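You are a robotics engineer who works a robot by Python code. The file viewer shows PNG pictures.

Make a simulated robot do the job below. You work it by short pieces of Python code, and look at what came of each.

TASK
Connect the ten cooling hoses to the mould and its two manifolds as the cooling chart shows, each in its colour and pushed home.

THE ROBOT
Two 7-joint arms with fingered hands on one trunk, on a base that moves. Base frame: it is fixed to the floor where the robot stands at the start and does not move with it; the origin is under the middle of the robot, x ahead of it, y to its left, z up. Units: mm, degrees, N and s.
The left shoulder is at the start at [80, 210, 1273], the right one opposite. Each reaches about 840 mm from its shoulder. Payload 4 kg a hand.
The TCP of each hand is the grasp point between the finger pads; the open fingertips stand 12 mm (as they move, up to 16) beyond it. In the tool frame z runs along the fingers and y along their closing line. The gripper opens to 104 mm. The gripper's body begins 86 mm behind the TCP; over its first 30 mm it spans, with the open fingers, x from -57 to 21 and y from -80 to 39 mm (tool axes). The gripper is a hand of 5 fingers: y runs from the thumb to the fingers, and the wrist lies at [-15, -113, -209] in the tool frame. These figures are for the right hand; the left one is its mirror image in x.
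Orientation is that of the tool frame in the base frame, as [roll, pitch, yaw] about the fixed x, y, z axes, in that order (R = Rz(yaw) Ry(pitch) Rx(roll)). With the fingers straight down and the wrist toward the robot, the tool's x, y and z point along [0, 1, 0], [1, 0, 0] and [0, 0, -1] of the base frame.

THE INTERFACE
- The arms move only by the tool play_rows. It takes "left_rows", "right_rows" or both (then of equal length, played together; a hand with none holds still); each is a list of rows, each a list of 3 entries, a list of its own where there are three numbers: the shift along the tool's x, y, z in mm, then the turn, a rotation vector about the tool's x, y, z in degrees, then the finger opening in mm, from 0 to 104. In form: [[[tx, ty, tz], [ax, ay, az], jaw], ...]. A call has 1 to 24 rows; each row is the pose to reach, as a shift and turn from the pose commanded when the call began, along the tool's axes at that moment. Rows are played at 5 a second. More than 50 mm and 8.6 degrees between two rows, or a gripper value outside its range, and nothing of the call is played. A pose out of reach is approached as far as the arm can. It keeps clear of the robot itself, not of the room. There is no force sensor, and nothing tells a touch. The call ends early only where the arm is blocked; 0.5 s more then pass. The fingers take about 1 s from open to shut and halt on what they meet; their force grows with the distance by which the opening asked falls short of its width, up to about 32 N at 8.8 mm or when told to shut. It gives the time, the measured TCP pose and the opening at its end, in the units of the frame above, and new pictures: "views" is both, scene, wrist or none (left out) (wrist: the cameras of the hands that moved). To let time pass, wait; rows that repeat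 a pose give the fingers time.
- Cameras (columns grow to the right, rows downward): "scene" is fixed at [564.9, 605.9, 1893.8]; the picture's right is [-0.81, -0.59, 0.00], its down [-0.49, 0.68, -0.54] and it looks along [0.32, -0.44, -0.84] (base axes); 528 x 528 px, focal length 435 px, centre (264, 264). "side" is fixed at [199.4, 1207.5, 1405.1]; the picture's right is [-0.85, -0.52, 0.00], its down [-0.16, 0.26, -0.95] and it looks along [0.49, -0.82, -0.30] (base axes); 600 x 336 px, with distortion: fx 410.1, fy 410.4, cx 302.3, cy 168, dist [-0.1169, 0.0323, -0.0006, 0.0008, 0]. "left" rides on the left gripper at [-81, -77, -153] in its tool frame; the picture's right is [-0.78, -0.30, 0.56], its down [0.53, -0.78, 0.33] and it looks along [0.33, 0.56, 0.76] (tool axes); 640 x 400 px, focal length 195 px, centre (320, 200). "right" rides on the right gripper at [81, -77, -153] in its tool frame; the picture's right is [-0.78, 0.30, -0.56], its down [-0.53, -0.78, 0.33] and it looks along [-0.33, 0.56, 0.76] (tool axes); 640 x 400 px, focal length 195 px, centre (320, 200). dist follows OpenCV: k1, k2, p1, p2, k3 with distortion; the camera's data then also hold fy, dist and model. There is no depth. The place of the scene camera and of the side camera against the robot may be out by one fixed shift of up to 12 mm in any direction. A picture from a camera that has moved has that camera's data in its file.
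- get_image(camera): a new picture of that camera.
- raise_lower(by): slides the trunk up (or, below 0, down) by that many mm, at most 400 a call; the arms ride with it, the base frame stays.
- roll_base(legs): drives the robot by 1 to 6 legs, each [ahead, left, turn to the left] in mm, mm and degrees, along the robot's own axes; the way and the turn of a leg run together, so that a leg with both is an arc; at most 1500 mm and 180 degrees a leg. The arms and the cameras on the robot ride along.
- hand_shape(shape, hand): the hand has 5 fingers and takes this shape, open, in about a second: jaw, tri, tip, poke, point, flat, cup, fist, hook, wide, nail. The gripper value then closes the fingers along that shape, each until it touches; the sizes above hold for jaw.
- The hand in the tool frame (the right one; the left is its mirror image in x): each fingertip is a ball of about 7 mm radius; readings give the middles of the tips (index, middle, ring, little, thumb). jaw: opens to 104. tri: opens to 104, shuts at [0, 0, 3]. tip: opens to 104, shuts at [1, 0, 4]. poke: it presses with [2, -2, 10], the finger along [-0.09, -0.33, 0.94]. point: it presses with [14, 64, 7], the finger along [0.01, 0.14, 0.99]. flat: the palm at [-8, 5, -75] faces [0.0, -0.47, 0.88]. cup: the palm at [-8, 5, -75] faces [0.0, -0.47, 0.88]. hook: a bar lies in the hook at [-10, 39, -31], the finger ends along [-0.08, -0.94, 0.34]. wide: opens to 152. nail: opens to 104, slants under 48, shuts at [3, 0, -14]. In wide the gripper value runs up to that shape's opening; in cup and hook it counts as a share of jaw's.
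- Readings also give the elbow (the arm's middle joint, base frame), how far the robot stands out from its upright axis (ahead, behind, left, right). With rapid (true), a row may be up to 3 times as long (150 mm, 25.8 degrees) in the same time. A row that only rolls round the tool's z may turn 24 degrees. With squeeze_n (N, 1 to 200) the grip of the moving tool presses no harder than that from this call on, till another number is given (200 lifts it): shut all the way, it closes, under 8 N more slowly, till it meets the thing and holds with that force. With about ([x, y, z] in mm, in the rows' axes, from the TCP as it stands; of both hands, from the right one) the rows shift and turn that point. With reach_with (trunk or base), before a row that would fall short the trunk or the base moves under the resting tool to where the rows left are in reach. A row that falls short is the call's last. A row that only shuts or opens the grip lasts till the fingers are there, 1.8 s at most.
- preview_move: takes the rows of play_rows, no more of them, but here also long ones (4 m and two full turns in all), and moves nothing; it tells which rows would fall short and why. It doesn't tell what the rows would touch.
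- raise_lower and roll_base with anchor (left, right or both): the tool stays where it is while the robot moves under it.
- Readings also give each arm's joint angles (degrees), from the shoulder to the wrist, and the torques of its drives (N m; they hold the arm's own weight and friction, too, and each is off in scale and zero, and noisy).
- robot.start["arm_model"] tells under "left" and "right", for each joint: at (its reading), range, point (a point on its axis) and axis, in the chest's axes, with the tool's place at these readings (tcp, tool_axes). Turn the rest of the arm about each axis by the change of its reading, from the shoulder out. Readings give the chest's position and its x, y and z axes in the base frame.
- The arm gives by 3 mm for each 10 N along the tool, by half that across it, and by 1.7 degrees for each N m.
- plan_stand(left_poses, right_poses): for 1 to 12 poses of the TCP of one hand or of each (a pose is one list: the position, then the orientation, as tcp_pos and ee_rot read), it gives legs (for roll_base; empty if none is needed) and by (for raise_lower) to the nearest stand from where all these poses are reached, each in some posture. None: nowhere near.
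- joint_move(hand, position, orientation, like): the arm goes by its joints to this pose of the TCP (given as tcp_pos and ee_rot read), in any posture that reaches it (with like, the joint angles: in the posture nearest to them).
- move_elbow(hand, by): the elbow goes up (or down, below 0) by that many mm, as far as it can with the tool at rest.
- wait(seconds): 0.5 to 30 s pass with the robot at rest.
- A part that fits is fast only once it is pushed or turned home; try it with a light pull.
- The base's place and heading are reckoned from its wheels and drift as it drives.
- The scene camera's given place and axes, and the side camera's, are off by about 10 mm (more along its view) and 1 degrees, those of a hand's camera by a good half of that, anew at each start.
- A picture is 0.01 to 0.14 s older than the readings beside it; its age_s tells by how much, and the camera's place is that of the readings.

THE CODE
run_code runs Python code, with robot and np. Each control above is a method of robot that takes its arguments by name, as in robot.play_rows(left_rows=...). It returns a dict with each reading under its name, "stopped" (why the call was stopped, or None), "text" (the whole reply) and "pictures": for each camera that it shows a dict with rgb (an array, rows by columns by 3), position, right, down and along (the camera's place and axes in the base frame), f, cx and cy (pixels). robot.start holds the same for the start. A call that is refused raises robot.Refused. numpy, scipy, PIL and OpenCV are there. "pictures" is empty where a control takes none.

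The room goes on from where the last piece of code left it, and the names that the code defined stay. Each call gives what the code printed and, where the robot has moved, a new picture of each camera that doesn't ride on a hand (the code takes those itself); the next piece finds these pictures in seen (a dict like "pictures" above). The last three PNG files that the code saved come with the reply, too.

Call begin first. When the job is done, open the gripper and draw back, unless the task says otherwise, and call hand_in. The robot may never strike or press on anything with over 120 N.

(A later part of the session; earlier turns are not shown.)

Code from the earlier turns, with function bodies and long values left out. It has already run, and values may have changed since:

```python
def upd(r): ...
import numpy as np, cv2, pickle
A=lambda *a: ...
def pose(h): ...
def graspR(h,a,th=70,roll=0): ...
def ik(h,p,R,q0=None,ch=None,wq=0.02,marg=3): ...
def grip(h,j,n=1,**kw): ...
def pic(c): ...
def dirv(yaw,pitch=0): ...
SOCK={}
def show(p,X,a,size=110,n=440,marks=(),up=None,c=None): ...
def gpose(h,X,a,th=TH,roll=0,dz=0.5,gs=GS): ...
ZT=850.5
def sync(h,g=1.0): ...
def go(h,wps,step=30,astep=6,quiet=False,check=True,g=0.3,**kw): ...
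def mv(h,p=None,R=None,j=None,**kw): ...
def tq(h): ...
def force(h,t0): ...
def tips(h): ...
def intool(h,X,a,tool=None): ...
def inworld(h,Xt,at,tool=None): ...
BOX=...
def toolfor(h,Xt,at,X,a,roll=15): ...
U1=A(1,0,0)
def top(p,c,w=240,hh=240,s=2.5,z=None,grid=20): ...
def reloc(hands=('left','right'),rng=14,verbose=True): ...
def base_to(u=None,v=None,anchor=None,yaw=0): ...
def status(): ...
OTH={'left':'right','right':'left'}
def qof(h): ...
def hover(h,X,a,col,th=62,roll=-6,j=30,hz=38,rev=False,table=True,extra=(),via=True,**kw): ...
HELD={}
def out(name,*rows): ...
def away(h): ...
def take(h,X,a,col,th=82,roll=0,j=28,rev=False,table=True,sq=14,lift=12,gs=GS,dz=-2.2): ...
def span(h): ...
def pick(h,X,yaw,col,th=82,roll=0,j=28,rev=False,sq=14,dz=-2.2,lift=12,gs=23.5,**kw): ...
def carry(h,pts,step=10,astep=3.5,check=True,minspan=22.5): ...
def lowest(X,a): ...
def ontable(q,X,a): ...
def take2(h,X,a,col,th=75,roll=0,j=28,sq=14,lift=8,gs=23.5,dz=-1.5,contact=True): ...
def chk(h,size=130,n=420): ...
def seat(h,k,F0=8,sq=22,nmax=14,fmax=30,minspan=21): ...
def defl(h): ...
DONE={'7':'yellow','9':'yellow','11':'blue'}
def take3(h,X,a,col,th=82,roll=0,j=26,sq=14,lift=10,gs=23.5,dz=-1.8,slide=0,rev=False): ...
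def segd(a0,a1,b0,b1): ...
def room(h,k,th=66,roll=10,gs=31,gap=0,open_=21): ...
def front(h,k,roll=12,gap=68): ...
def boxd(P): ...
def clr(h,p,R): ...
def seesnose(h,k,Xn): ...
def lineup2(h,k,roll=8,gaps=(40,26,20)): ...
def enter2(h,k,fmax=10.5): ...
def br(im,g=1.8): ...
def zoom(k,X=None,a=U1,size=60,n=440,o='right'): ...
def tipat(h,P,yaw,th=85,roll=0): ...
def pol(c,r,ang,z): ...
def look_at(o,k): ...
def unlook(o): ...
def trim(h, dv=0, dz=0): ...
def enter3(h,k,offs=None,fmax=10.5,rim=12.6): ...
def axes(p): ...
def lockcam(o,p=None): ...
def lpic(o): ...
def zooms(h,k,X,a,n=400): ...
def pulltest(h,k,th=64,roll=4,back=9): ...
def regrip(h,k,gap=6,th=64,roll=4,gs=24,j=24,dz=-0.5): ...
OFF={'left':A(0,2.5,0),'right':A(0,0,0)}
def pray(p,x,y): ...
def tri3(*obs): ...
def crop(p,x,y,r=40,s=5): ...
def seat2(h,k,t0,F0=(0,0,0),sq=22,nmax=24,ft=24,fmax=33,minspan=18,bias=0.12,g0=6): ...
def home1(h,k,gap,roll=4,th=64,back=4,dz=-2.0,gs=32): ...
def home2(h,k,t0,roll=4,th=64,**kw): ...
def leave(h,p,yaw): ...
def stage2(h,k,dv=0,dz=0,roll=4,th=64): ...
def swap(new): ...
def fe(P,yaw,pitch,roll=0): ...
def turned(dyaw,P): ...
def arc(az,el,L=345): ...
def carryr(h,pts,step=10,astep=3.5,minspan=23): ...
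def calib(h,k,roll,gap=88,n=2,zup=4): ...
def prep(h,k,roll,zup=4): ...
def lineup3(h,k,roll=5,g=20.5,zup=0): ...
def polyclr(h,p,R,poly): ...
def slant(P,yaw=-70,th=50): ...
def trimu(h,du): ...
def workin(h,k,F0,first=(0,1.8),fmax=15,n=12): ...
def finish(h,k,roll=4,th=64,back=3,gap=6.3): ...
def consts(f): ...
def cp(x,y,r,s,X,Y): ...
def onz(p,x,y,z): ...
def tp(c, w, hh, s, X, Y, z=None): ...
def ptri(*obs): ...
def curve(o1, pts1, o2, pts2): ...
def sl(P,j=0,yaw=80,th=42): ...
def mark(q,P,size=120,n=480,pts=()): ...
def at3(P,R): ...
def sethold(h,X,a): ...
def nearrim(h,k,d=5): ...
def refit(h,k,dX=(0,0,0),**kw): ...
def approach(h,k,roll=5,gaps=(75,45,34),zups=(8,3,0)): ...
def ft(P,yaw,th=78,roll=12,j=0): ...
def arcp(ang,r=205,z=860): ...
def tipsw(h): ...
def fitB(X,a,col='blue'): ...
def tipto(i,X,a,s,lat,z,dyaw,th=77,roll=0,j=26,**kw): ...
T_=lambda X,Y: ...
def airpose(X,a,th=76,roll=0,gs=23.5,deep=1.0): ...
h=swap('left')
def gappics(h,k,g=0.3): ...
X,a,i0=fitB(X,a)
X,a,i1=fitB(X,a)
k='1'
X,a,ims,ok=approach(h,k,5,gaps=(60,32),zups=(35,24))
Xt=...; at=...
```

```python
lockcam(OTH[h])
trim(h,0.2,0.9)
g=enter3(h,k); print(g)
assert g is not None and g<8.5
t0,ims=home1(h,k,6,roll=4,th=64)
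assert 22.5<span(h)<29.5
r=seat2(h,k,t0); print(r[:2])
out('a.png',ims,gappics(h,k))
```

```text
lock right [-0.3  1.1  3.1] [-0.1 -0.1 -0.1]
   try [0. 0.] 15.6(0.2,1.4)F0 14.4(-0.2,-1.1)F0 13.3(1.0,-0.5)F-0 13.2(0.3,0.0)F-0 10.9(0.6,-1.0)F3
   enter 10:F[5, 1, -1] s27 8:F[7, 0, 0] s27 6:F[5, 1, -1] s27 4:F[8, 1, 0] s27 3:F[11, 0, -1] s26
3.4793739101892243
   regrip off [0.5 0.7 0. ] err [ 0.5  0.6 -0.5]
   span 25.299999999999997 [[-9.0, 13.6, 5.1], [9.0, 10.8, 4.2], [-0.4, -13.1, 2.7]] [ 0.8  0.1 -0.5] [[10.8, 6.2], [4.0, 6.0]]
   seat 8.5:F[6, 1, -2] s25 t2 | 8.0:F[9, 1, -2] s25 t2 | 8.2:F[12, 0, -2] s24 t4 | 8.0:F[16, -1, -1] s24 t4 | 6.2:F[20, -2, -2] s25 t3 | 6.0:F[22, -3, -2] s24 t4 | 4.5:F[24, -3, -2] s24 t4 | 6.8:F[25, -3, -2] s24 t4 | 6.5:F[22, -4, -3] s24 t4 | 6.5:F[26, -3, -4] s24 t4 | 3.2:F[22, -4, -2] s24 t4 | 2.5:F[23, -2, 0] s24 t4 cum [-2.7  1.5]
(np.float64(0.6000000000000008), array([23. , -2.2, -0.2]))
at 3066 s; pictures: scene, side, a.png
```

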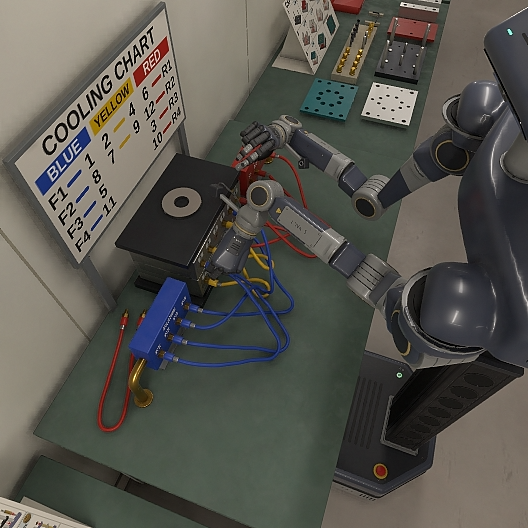

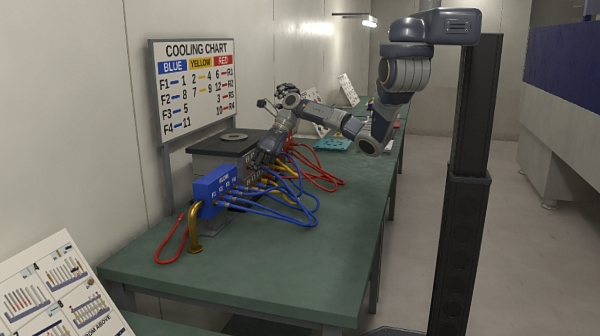

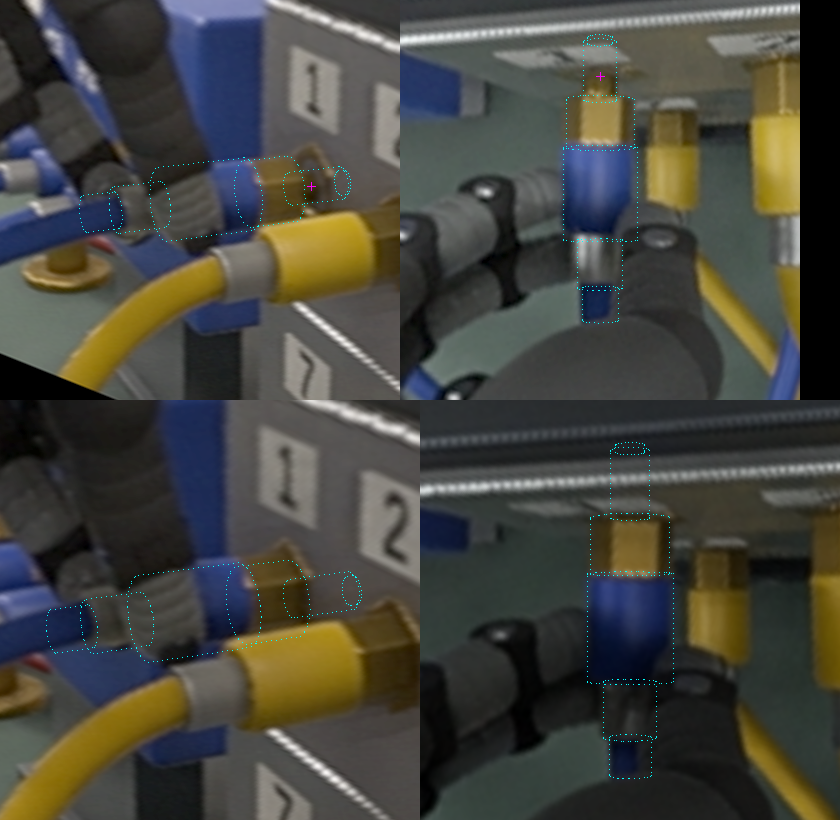

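```python
r_=pulltest(h,k,th=64,roll=4,back=9.5)
out('a.png',gappics(h,k)); print(DONE.get(k),len(DONE))
```

```text
regrip off [ 0.5 -0.6  0. ] err [-1.4 -0.1 -0.6]
   pull F[-4, -1, 1] F[-9, -1, 1] F[-10, -1, 1] F[-10, -1, 1] F[-10, -1, 0] F[-13, 0, 0] span 25.1
   gap [[0.8, 1.0], [-1.5, 0.2]] labels 4 1
blue 18
at 3080 s; pictures: scene, side, a.png
```

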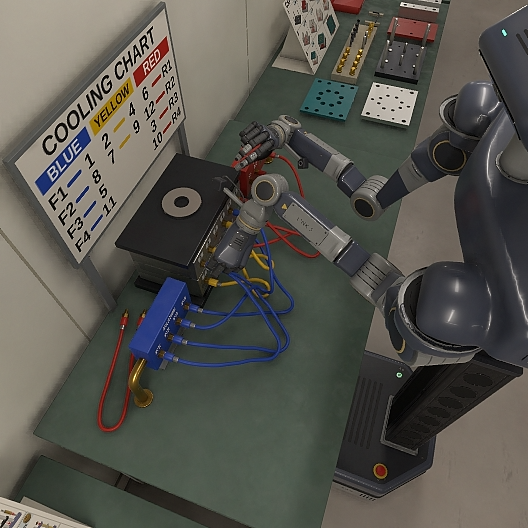

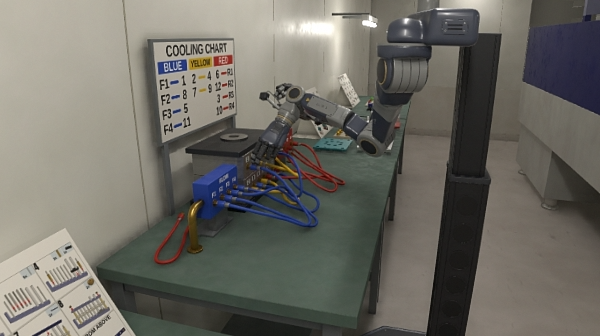

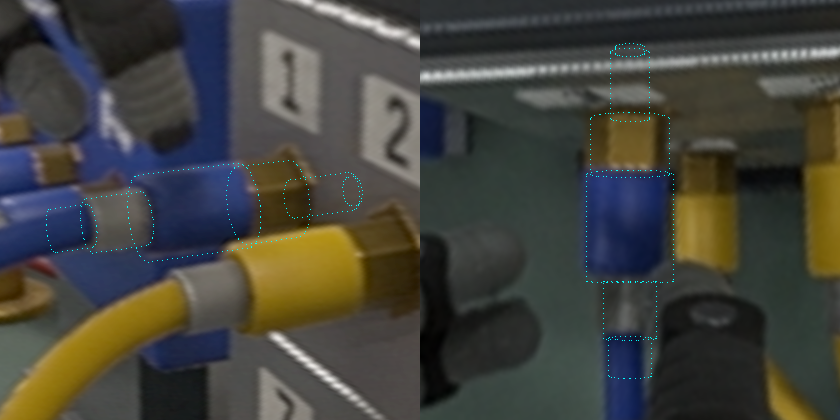

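```python
leave(h,(900,40,1110),-10)
upd(robot.move_elbow(hand=h,by=-100))
base_to(478,122)
mv(h,A(1020,345,1080),graspR(h,dirv(-20),60,0),24,quiet=True)
reloc((h,)); status()
q=pic(h); ps=pic('scene')
out('a.png',[top(q,(1130,230),440,320,1.5),top(ps,(1130,230),440,320,1.5)],[q['rgb']])
print(BOX)
```

```text
base [480.4 126.2  -0.2] None
reloc: too few labels 0
right [ 700.6 -388.7 1388.3] q [ 73.  -5.   1. 121.  -9.  40.  33.] elbow [ 549.1  -40.  1033.7]
left [1019.6  346.9 1082.1] q [-52.  33.  54. 108. -47. -80.  61.] elbow [ 640.8  203.4 1070.9]
[(array([1047., -333.,  850.]), array([1290.,  -38., 1043.])), (array([1044., -352., 1042.]), array([1290.,  -20., 1059.])), (array([1040., -352.,  850.]), array([1290.,  -20.,  868.])), (array([1048.,    8.,  925.]), array([1112.,  199., 1032.])), (array([1047., -571.,  925.]), array([1112., -380., 1032.])), (array([1062.,  199.,  850.]), array([1095.,  262.,  990.])), (array([1062., -635.,  850.]), array([1095., -571.,  990.])), (array([ 1255., -2000.,     0.]), array([2000., 2000., 3000.])), (array([1055.,   30.,  850.]), array([1105.,  180.,  925.])), (array([1055., -550.,  850.]), array([1105., -400.,  925.])), (array([1080.,  480.,  700.]), array([1290., 1000., 1040.])), (array([1100., -232., 1059.]), array([1196., -140., 1068.]))]
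at 3089 s; pictures: scene, side, a.png
```

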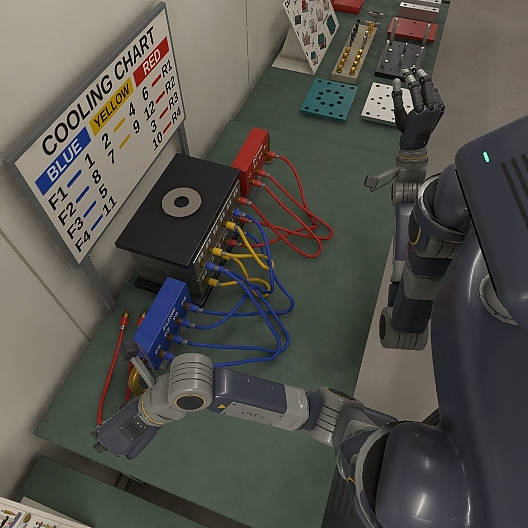

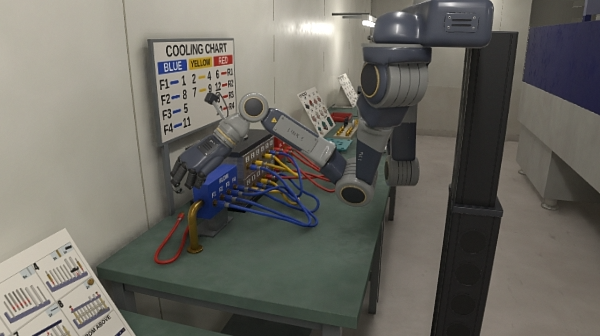

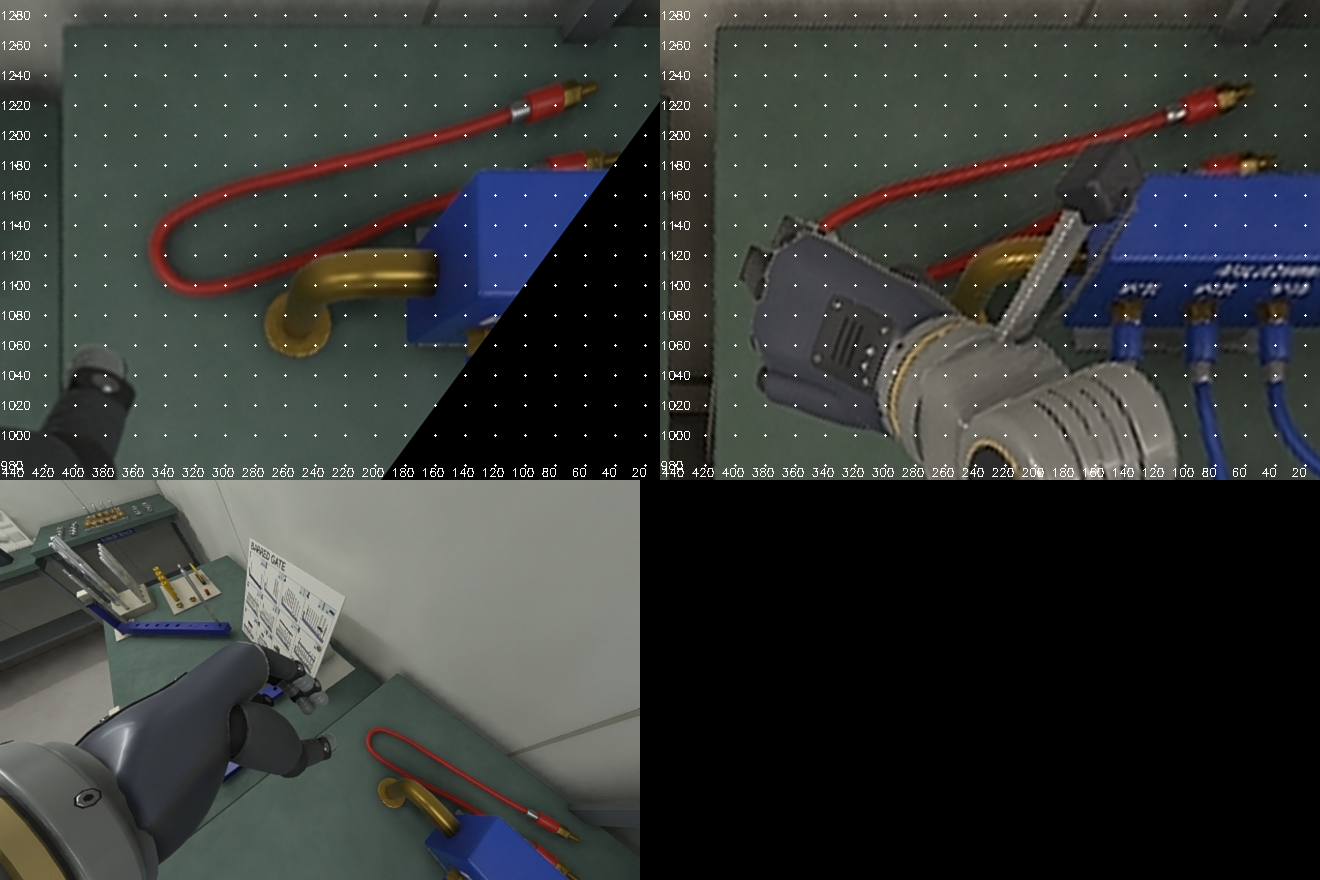

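```python
P=A(1097,321,858.2)
p,R,_=ft(P,-100,86,0,24); c=clr(h,p,R); print(np.round(c),ik(h,p,R))
go(h,[ft(A(1040,340,1070),-70,80,0,24),ft(P+A(-10,10,150),-100,86,0,24),ft(P+A(0,0,45),-100,86,0,24)],step=14,quiet=True)
q=pic(h); status()
out('a.png',[top(q,(1110,300),160,160,3,z=855)])
```

```text
[42. 57. 53. 55. 53. 51. 48. 64. 70. 97. 88. 52. 58. 61. 95. 37. 78.] (array([-18.8,  34.8,  45.1,  58.1,  -0. , -54.8, -35.2]), np.float64(0.027890196284811753))
right [ 700.5 -388.7 1388.3] q [ 73.  -5.   1. 121.  -9.  40.  33.] elbow [ 549.1  -40.  1033.7]
left [1098.7  322.8  907.1] q [-20.  35.  43.  66.  -1. -63. -32.] elbow [ 706.4  267.3 1082.1]
at 3095 s; pictures: scene, side, a.png
```

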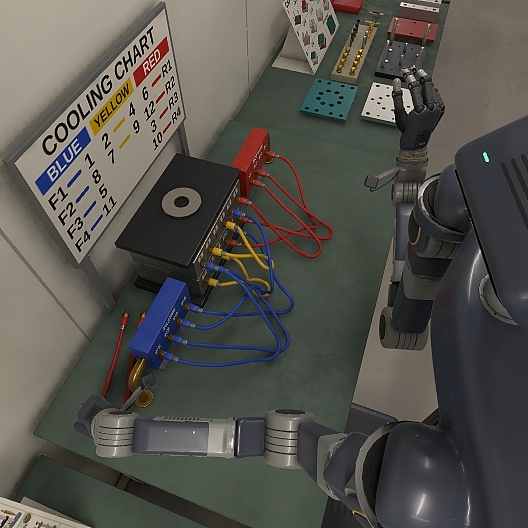

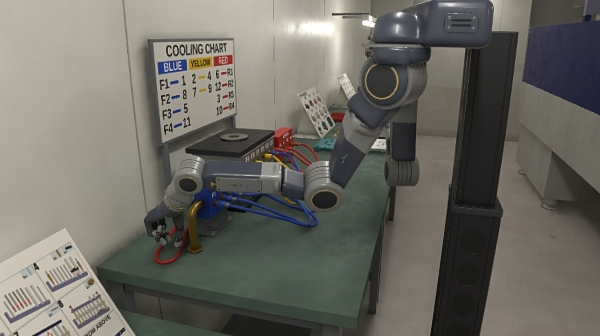

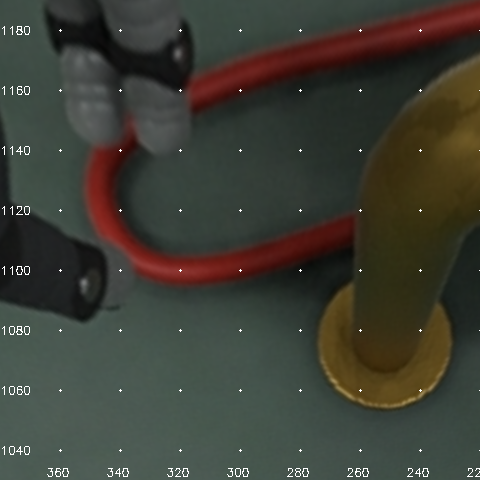

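```python
P=A(1100,317,857.8)
go(h,[ft(P+A(0,0,12),-95,87,0,22),ft(P,-95,87,0,22)],step=5,quiet=True,check=False)
print(tipsw(h).round(1))
grip(h,0,n=3,squeeze_n=9); print(span(h),tips(h))
go(h,[ft(P+A(0,10,40),-95,87,0,0)],step=6,quiet=True); print(span(h),tips(h))
q=pic(h)
out('a.png',[top(q,(1120,270),260,200,2,z=880),q['rgb']])
```

```text
[[1117.9  306.4  859.2]
 [1120.3  323.6  857.7]
 [1081.7  318.5  859.6]]
19.549999999999997 [[-10.6, 6.7, 5.4], [8.4, 8.2, 6.4], [-1.1, -12.1, 5.3]]
17.799999999999997 [[-9.2, 5.4, 4.6], [8.5, 6.8, 5.0], [0.5, -11.7, 4.2]]
at 3101 s; pictures: scene, side, a.png
```

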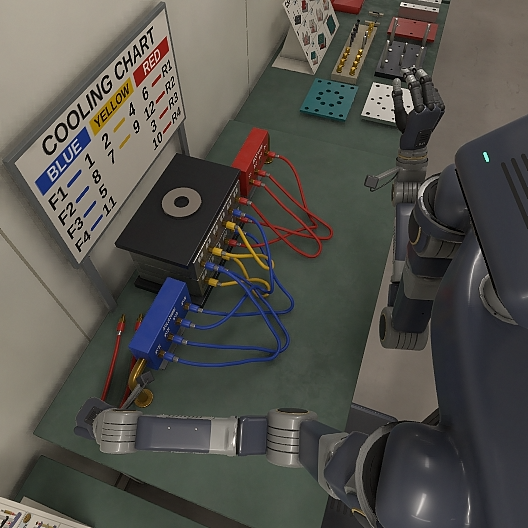

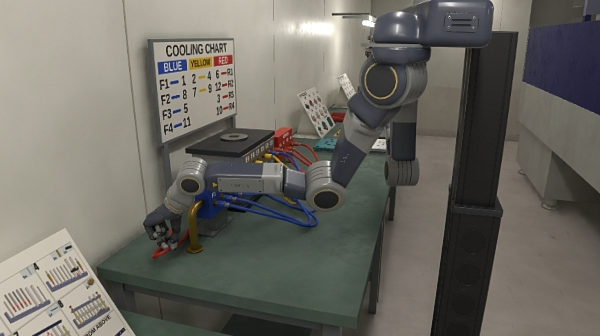

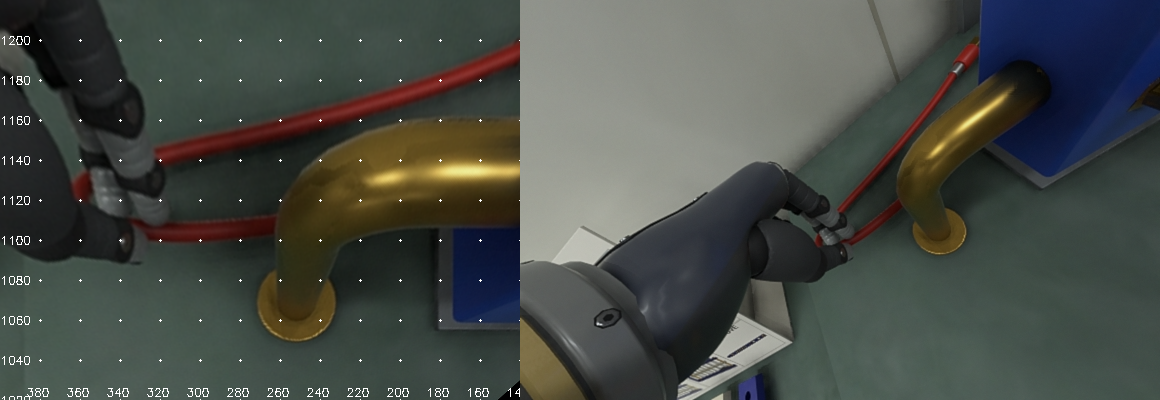

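```python
t0=tq(h); ims=[]
for wp in [[ft(A(1110,385,910),-88,87,0,0),ft(A(1080,425,960),-70,85,0,0)],[ft(A(1000,440,950),-52,85,0,0),ft(A(920,430,925),-38,85,0,0)]]:
    go(h,wp,step=8,astep=3,quiet=True); print(span(h),force(h,t0).round(1))
    ps=pic('scene'); ims.append(crop(ps,140,390,80,3))
    if span(h)<14: break
status(); out('a.png',ims)
```

```text
14.8 [-2.2 -0.2 -0.3]
14.3 [-16.1   3.4   2.3]
right [ 700.1 -388.5 1389. ] q [ 73.  -5.   1. 121.  -9.  40.  33.] elbow [ 549.1  -40.  1033.7]
left [922.1 429.4 930. ] q [-50.   0.  56. 106. -24. -77.  47.] elbow [ 543.8  334.9 1031. ]
at 3109 s; pictures: scene, side, a.png
```

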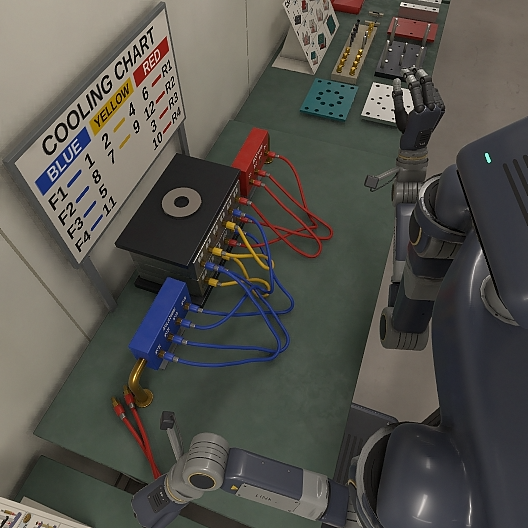

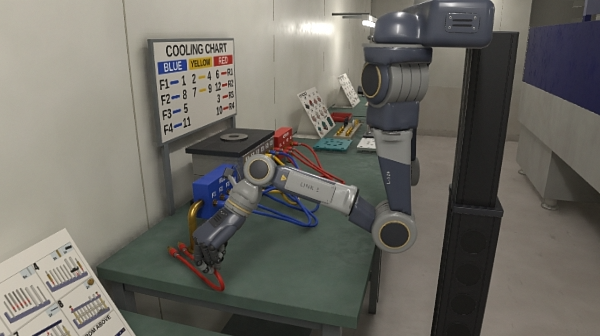

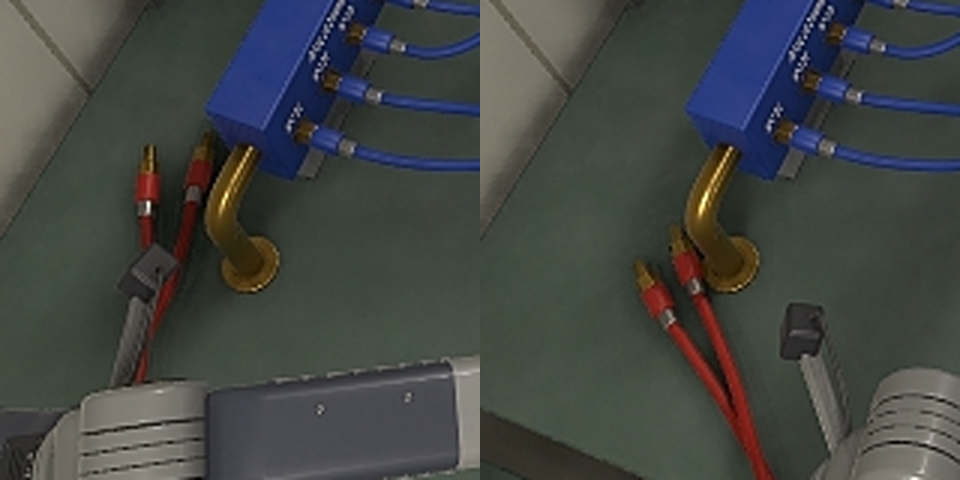

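```python
go(h,[ft(A(880,405,890),-32,85,0,0)],step=6,astep=3,quiet=True); print(span(h))
ps=pic('scene'); i0=crop(ps,160,440,80,3)
base_to(370,126); print(span(h))
p,R=pose(h)[:2]; print(p)
go(h,[ft(A(735,335,862),-15,85,0,0)],step=6,astep=3,quiet=True); print(span(h))
grip(h,24,n=3)
go(h,[ft(A(735,335,920),-15,85,0,24),ft(A(850,330,1040),-15,77,0,26)],step=12,quiet=True)
q=pic(h); ps=pic('scene')
out('a.png',[i0,top(q,(900,320),240,400,1.4),top(ps,(900,320),240,400,1.4)])
```

```text
15.2
base [368.3 124.4  -0.4] None
15.2
[768.3 406.8 892.2]
14.8
at 3123 s; pictures: scene, side, a.png
```

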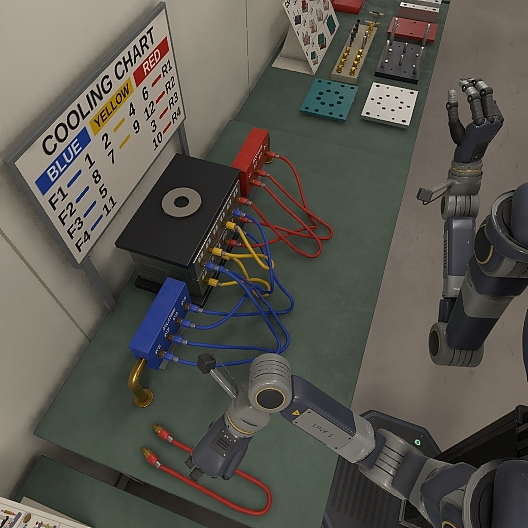

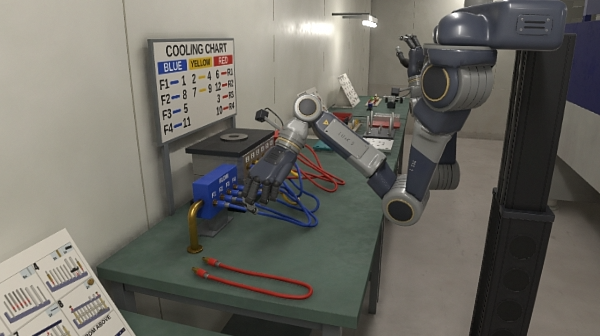

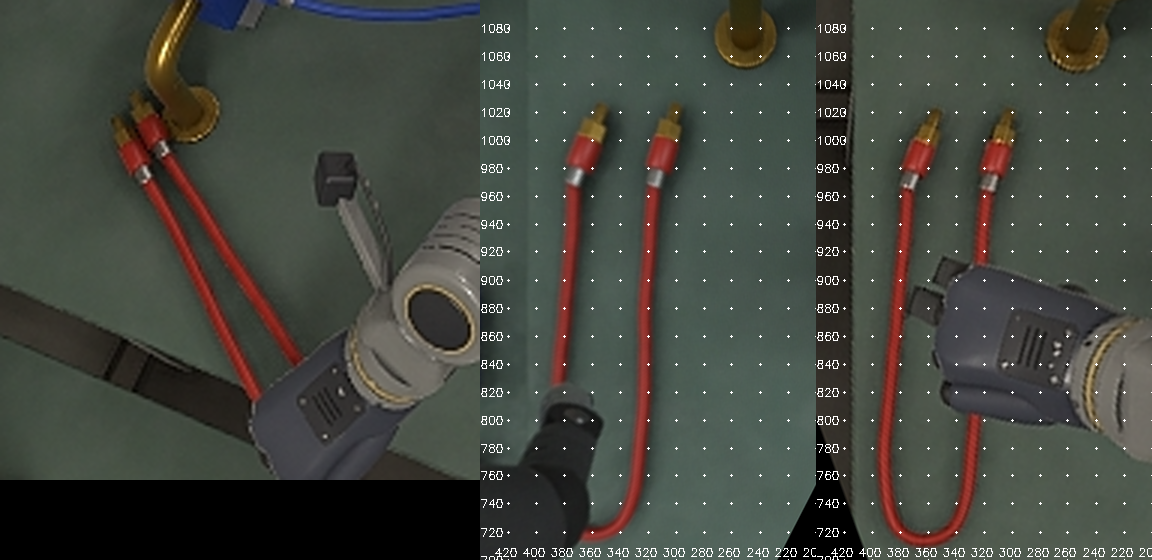

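```python
base_to(470,122,anchor=h)
X,a,q=hover(h,A(1010,303,ZT+9.25),dirv(-15),'red',th=76,roll=0,j=26)
i1=br(show(q,X,a,n=400),1.3)
print(min(clr(h,*gpose(h,X,a,76,0))))
r=take3(h,X,a,'red',th=76,j=26,dz=-2.2)
print(span(h)); status()
q=pic(h); out('a.png',[i1,br(show(q,*inworld(h,*HELD[h][:2]),n=400),1.3)])
```

```text
base [473.2 127.   -0.7] None
plug [1009.1  303.5  859.7] yaw -13.6 pitch 0.0 cost 43.1
23.0
   grasp error along 0.5 side 2.4, plug above tips -1.2
   grasp error along 1.1 side 2.2, plug above tips -1.7
   grasp error along -1.7 side -2.2, plug above tips -1.2
   took: span 29.0 [[-8.2, 13.6, 4.5], [8.7, 13.5, 3.0], [0.6, -15.4, 3.2]]
28.950000000000003
right [ 693.6 -390.3 1388.5] q [ 73.  -5.   1. 121.  -9.  40.  33.] elbow [ 540.1  -41.4 1034.3]
left [989.3 310.7 871.4] q [-45.  18.  35.  76. -48. -78.  96.] elbow [ 602.8  271.8 1042.5]
at 3135 s; pictures: scene, side, a.png
```

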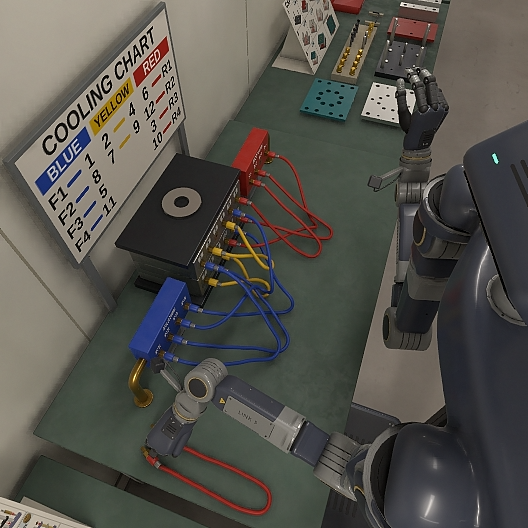

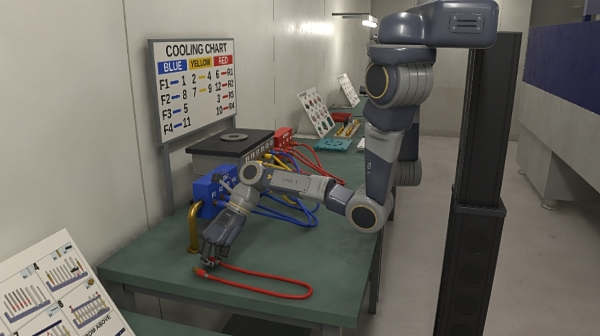

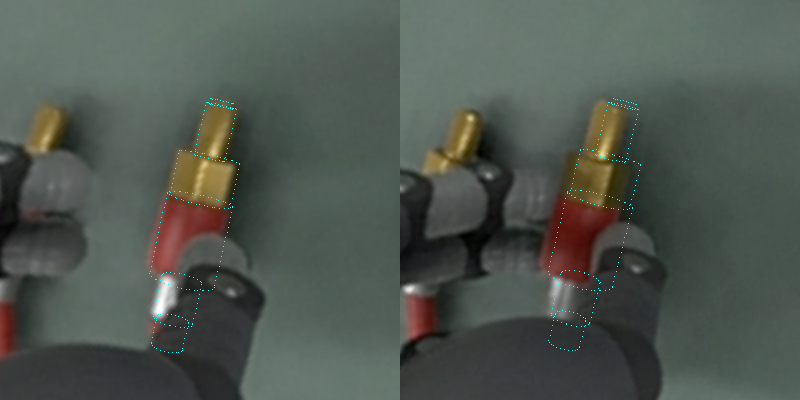

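```python
carry(h,[(A(975,285,960),dirv(-10,12),0)],minspan=23.5,step=12,astep=4)
base_to(380,122,anchor=h)
carry(h,[(A(945,275,1110),dirv(-5,38),0),(A(930,275,1290),dirv(0,60),0)],minspan=23.5,step=14,astep=4)
ps=pic('scene'); pd=pic('side'); i1=crop(pd,250,220,90,2)
carry(h,[(A(925,285,1450),dirv(0,72),0),(A(905,290,1600),dirv(0,75),0)],minspan=23.5,step=12,astep=4)
upd(robot.wait(seconds=1.5))
ps=pic('scene'); pd=pic('side'); status()
out('a.png',[i1,crop(pd,250,200,90,2)])
```

```text
spans [28.4] at [952.  289.2 959.4] q [-56.  11.  34.  98. -48. -91. 105.]
base [386.8 120.1  -0.4] None
   spans [27.2, 26.6] at [ 915.8  276.  1272. ] q [-54.  33.  23. 114. -75. -82. 112.]
   spans [27.6, 27.6] at [ 893.5  289.4 1578.4] q [-47.  83.  11. 100. -82. -81.  86.]
right [ 605.8 -395.9 1388.6] q [ 73.  -4.   1. 121.  -9.  40.  33.] elbow [ 453.8  -47.  1034.9]
left [ 893.9  289.6 1577.9] q [-47.  83.  11. 100. -82. -81.  86.] elbow [ 665.9  111.4 1273.7]
at 3157 s; pictures: scene, side, a.png
```

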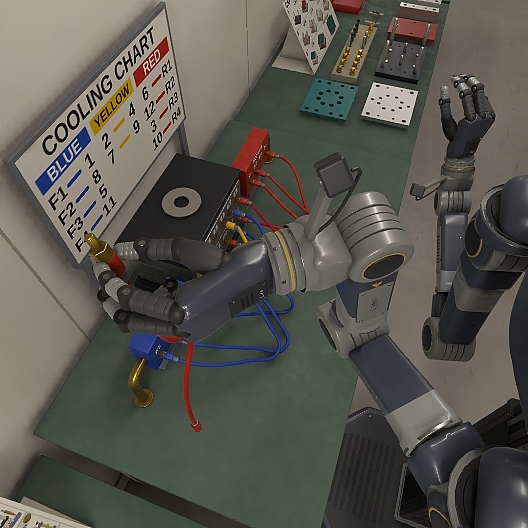

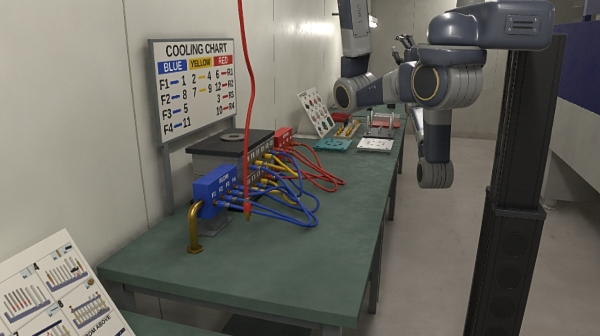

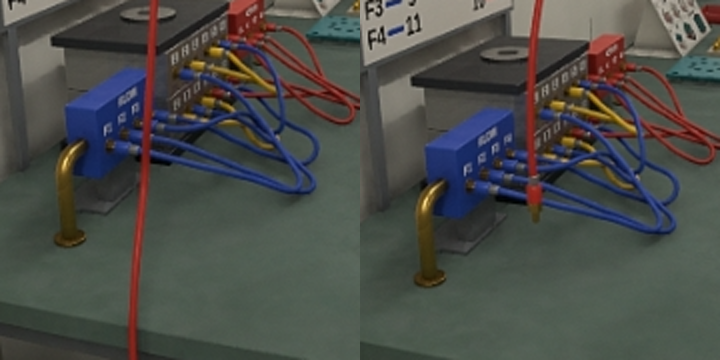

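```python
base_to(232,120)
base_to(232,-400)
upd(robot.wait(seconds=3))
ps=pic('scene'); pd=pic('side'); status()
out('a.png',[crop(ps,330,260,60,4),crop(pd,345,150,60,4)])
```

```text
base [240.3 120.5  -0.3] None
base [ 228.4 -386.1   -0.5] None
right [ 446.1 -901.9 1388.3] q [ 73.  -5.   1. 121.  -9.  40.  34.] elbow [ 294.8 -555.8 1035.4]
left [ 735.9 -218.4 1579.7] q [-47.  83.  11. 100. -82. -81.  86.] elbow [ 505.6 -397.  1278.7]
at 3168 s; pictures: scene, side, a.png
```

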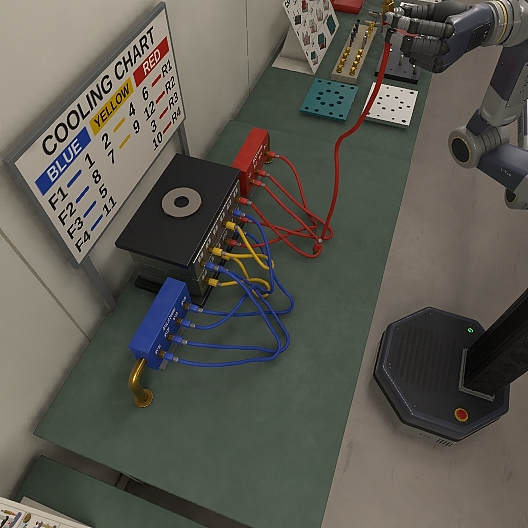

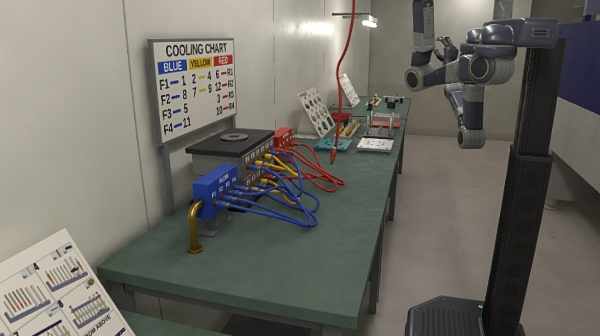

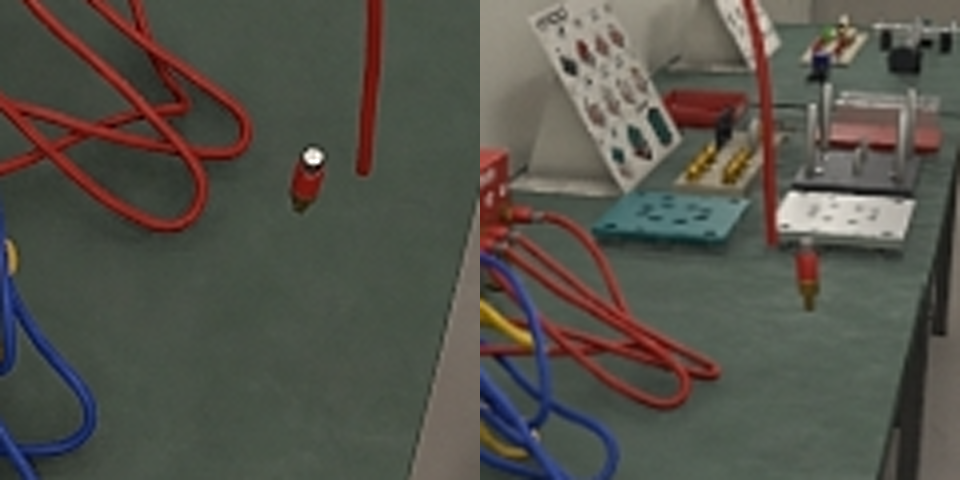

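```python
print(tri3((ps,345.25,253),(pd,367.25,167.5)), inworld(h,*HELD[h][:2])[0])
carry(h,[(A(752,-215,1485),dirv(0,75),0)],minspan=23.5,step=10,astep=4)
carry(h,[(A(752,-215,1448),dirv(0,75),0)],minspan=23.5,step=1.6,astep=4)
ps=pic('scene'); pd=pic('side'); i0=crop(pd,345,170,60,3.5)
carry(h,[(A(760,-290,1410),dirv(0,73),0),(A(768,-380,1330),dirv(-10,66),0)],minspan=23.5,step=12,astep=4)
ps=pic('scene'); pd=pic('side'); status()
out('a.png',[i0,crop(pd,345,160,60,3.5),crop(ps,345,250,60,3.5)])
```

```text
(array([ 689.2, -235.9,  981.7]), [25.0, 25.0]) [ 746.1 -219.  1600.4]
   spans [27.1] at [ 741.4 -216.3 1465.4] q [-47.  60.  14. 114. -79. -78.  95.]
   spans [27.6] at [ 741.6 -214.8 1428.9] q [-48.  51.  15. 117. -78. -77. 101.]
   spans [27.6, 27.6] at [ 752.9 -378.9 1312.4] q [-60.  41.  12. 101. -81. -84. 122.]
right [ 446.  -901.9 1388.4] q [ 73.  -5.   1. 121.  -9.  40.  33.] elbow [ 295.1 -552.4 1033.6]
left [ 752.9 -378.9 1312.4] q [-60.  41.  12. 101. -81. -84. 122.] elbow [ 396.7 -336.2 1091.1]
at 3186 s; pictures: scene, side, a.png
```

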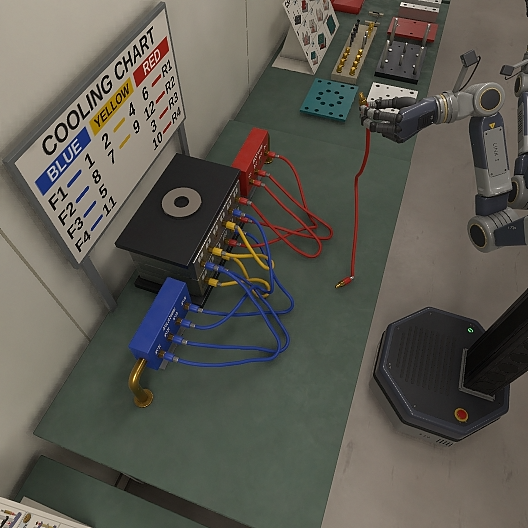

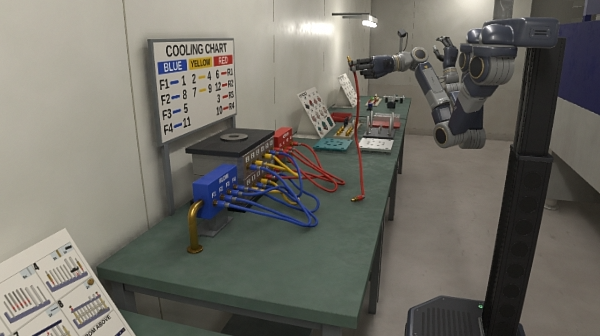

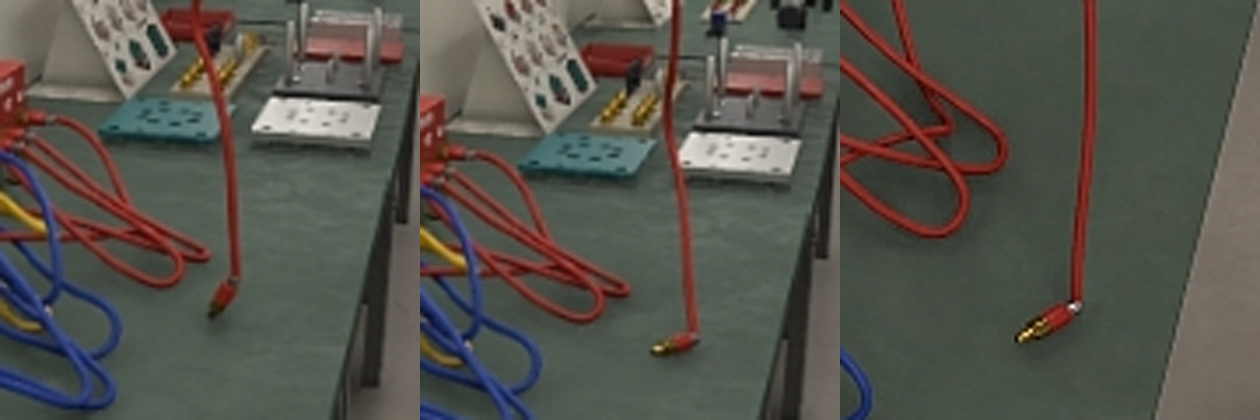

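```python
base_to(300,-497,anchor=h)
carry(h,[(A(830,-470,1200),dirv(-15,48),0),(A(870,-530,1090),dirv(-15,25),0),(A(890,-535,1030),dirv(-10,10),0)],minspan=23.5,step=12,astep=4)
ps=pic('scene'); pd=pic('side'); status()
out('a.png',[top(ps,(790,-400),520,380,1.5)])
```

```text
base [ 301.1 -494.6   -0.5] None
   spans [27.4, 27.9, 27.5] at [ 867.5 -530.5 1030.8] q [-53.  51.  25.  56. -63. -97. 115.]
right [  515.8 -1012.   1389.5] q [ 73.  -5.   1. 122.  -9.  40.  34.] elbow [ 367.4 -664.5 1034.1]
left [ 867.5 -530.5 1030.8] q [-53.  51.  25.  56. -63. -97. 115.] elbow [ 506.8 -470.4 1128.7]
at 3196 s; pictures: scene, side, a.png
```

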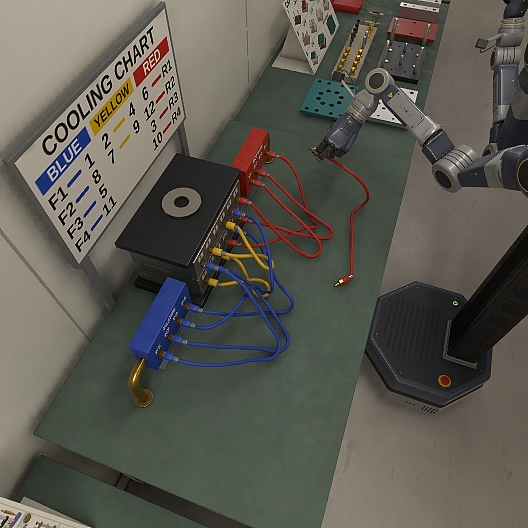

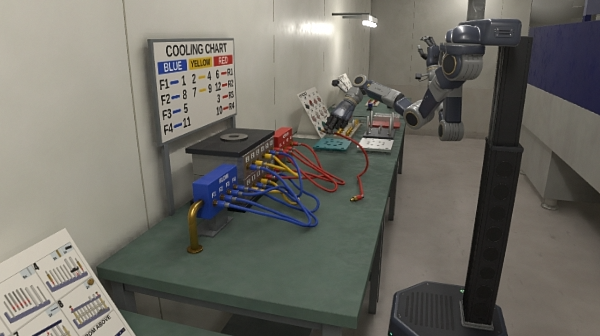

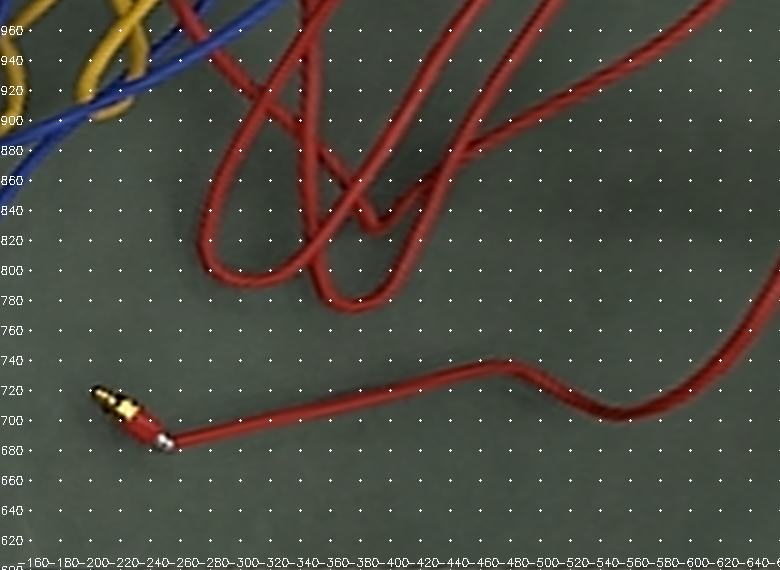

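```python
k='R3'
base_to(478,-497,anchor=h)
carry(h,[(SOCK[k]+A(-95,0,55),U1,2)],minspan=23.5,step=8,astep=3)
reloc((h,)); status()
p,R=toolfor(h,*HELD[h][:2],SOCK[k]-2*U1,U1,0); print(ik(h,p,R))
look_at(OTH[h],k); lockcam(OTH[h]); OFF[h]=np.zeros(3)
X,a,ims=refit(h,k,sigX=4,siga=9)
out('a.png',ims); status()
```

```text
base [ 478.8 -497.6   -0.8] None
   spans [28.2] at [ 930.  -495.4 1020.2] q [ -74.   48.   51.   76.  -76. -106.  108.]
reloc [4] [3.21, 8.76, 0.41]
reloc [4] [0.2, 0.1, 0.04]
right [  699.8 -1010.   1388.6] q [ 73.  -5.   1. 122.  -9.  40.  33.] elbow [ 545.9 -662.2 1034.8]
left [ 933.6 -487.5 1020.2] q [ -74.   48.   51.   76.  -76. -106.  108.] elbow [ 603.3 -497.2 1124.8]
(array([-56.5,  56.2,  49.5,  44.5, -78. , -94.4, 119.7]), np.float64(0.011480971740100064))
   lock right [0.5 0.2 2. ] [-0.1 -0.   0. ]
plug [ 957.3 -488.1 1015.8] yaw 0.0 pitch 1.1 cost 3366.4
   real-model [ 1.3 -0.2  0.2] tip [-74.4   9.4  55.1] [1.0, 0.0, 0.019]
right [1002.3 -674.5 1155. ] q [ 26.  32.  -1.  57. -62. 105.  67.] elbow [ 686.1 -770.5 1067.5]
left [ 933.4 -487.3 1020.2] q [ -74.   48.   51.   76.  -76. -107.  108.] elbow [ 603.3 -497.2 1124.8]
at 3206 s; pictures: scene, side, a.png
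```

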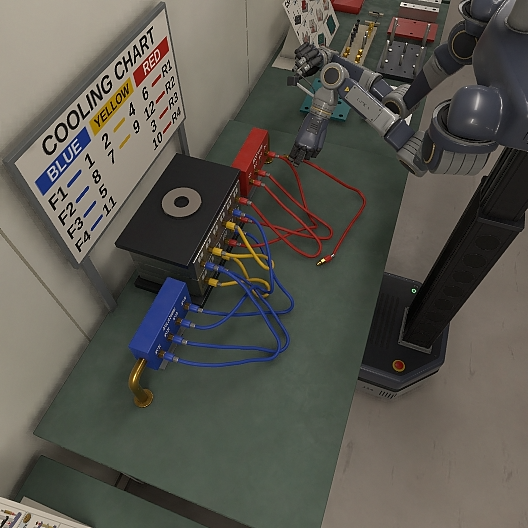

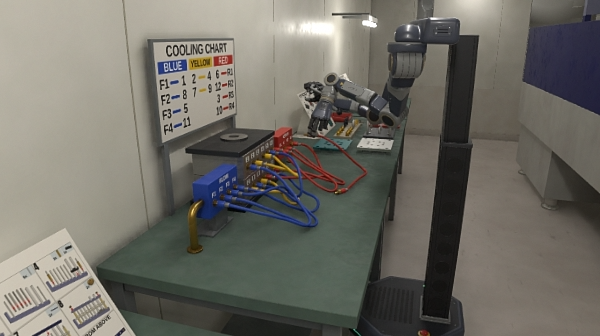

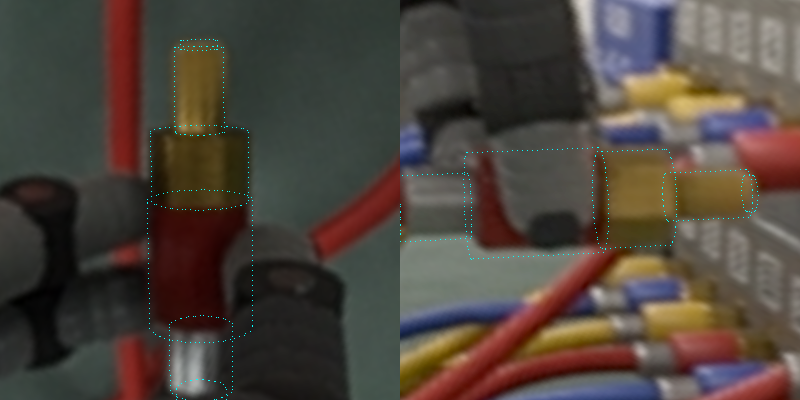

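```python
sync(h)
Xt,at=sethold(h,X,a); print(Xt-23.5*at,at)
for roll in [-3,-1,1]:
    p,R=toolfor(h,Xt,at,SOCK[k]-6*U1,U1,roll); print(roll,min(clr(h,p,R)),room(h,k,roll=roll,open_=19.5),ik(h,p,R)[0].round(0))
X,a,ims,ok=approach(h,k,-1,gaps=(60,31),zups=(45,26))
if ok:
    Xt,at=HELD[h][:2]
    p,R=toolfor(h,Xt,at,SOCK[k]-25*U1,U1,-1); mv(h,p,R,step=5,astep=3,quiet=True)
    out('a.png',ims,nearrim(h,k))
else: out('a.png',ims)
status()
```

```text
[ 0.8 -0.6  4.8] [-1.  -0.   0.2]
-3 12.0 {'R4': 1.8, 'R2': 2.2} [-56.  57.  48.  41. -80. -97. 121.]
-1 12.0 {'R4': 2.9, 'R2': 1.2} [-57.  57.  49.  44. -78. -96. 120.]
1 12.0 {'R4': 3.9, 'R2': 0.2} [-57.  56.  50.  46. -77. -95. 118.]
plug [ 988.3 -497.1 1007.1] yaw 4.3 pitch -2.6 cost 3238.4
   real-model [-2.4  1.3 -0.4] tip [-43.4   1.6  45.4] [0.996, 0.075, -0.045]
plug [1018.1 -496.2  985.3] yaw 0.3 pitch -2.1 cost 3995.0
   real-model [ 2.3  1.  -0.1] tip [-13.6   1.4  23.8] [0.999, 0.005, -0.037]
   tip [-7.1  0.1  0.2] span 28.0
right [1002.7 -674.1 1155.8] q [ 26.  32.  -1.  58. -62. 105.  67.] elbow [ 688.8 -768.5 1068.1]
left [1000.5 -497.5  964.6] q [-65.  49.  49.  56. -77. -93. 117.] elbow [ 639.8 -488.1 1125. ]
at 3212 s; pictures: scene, side, a.png
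```

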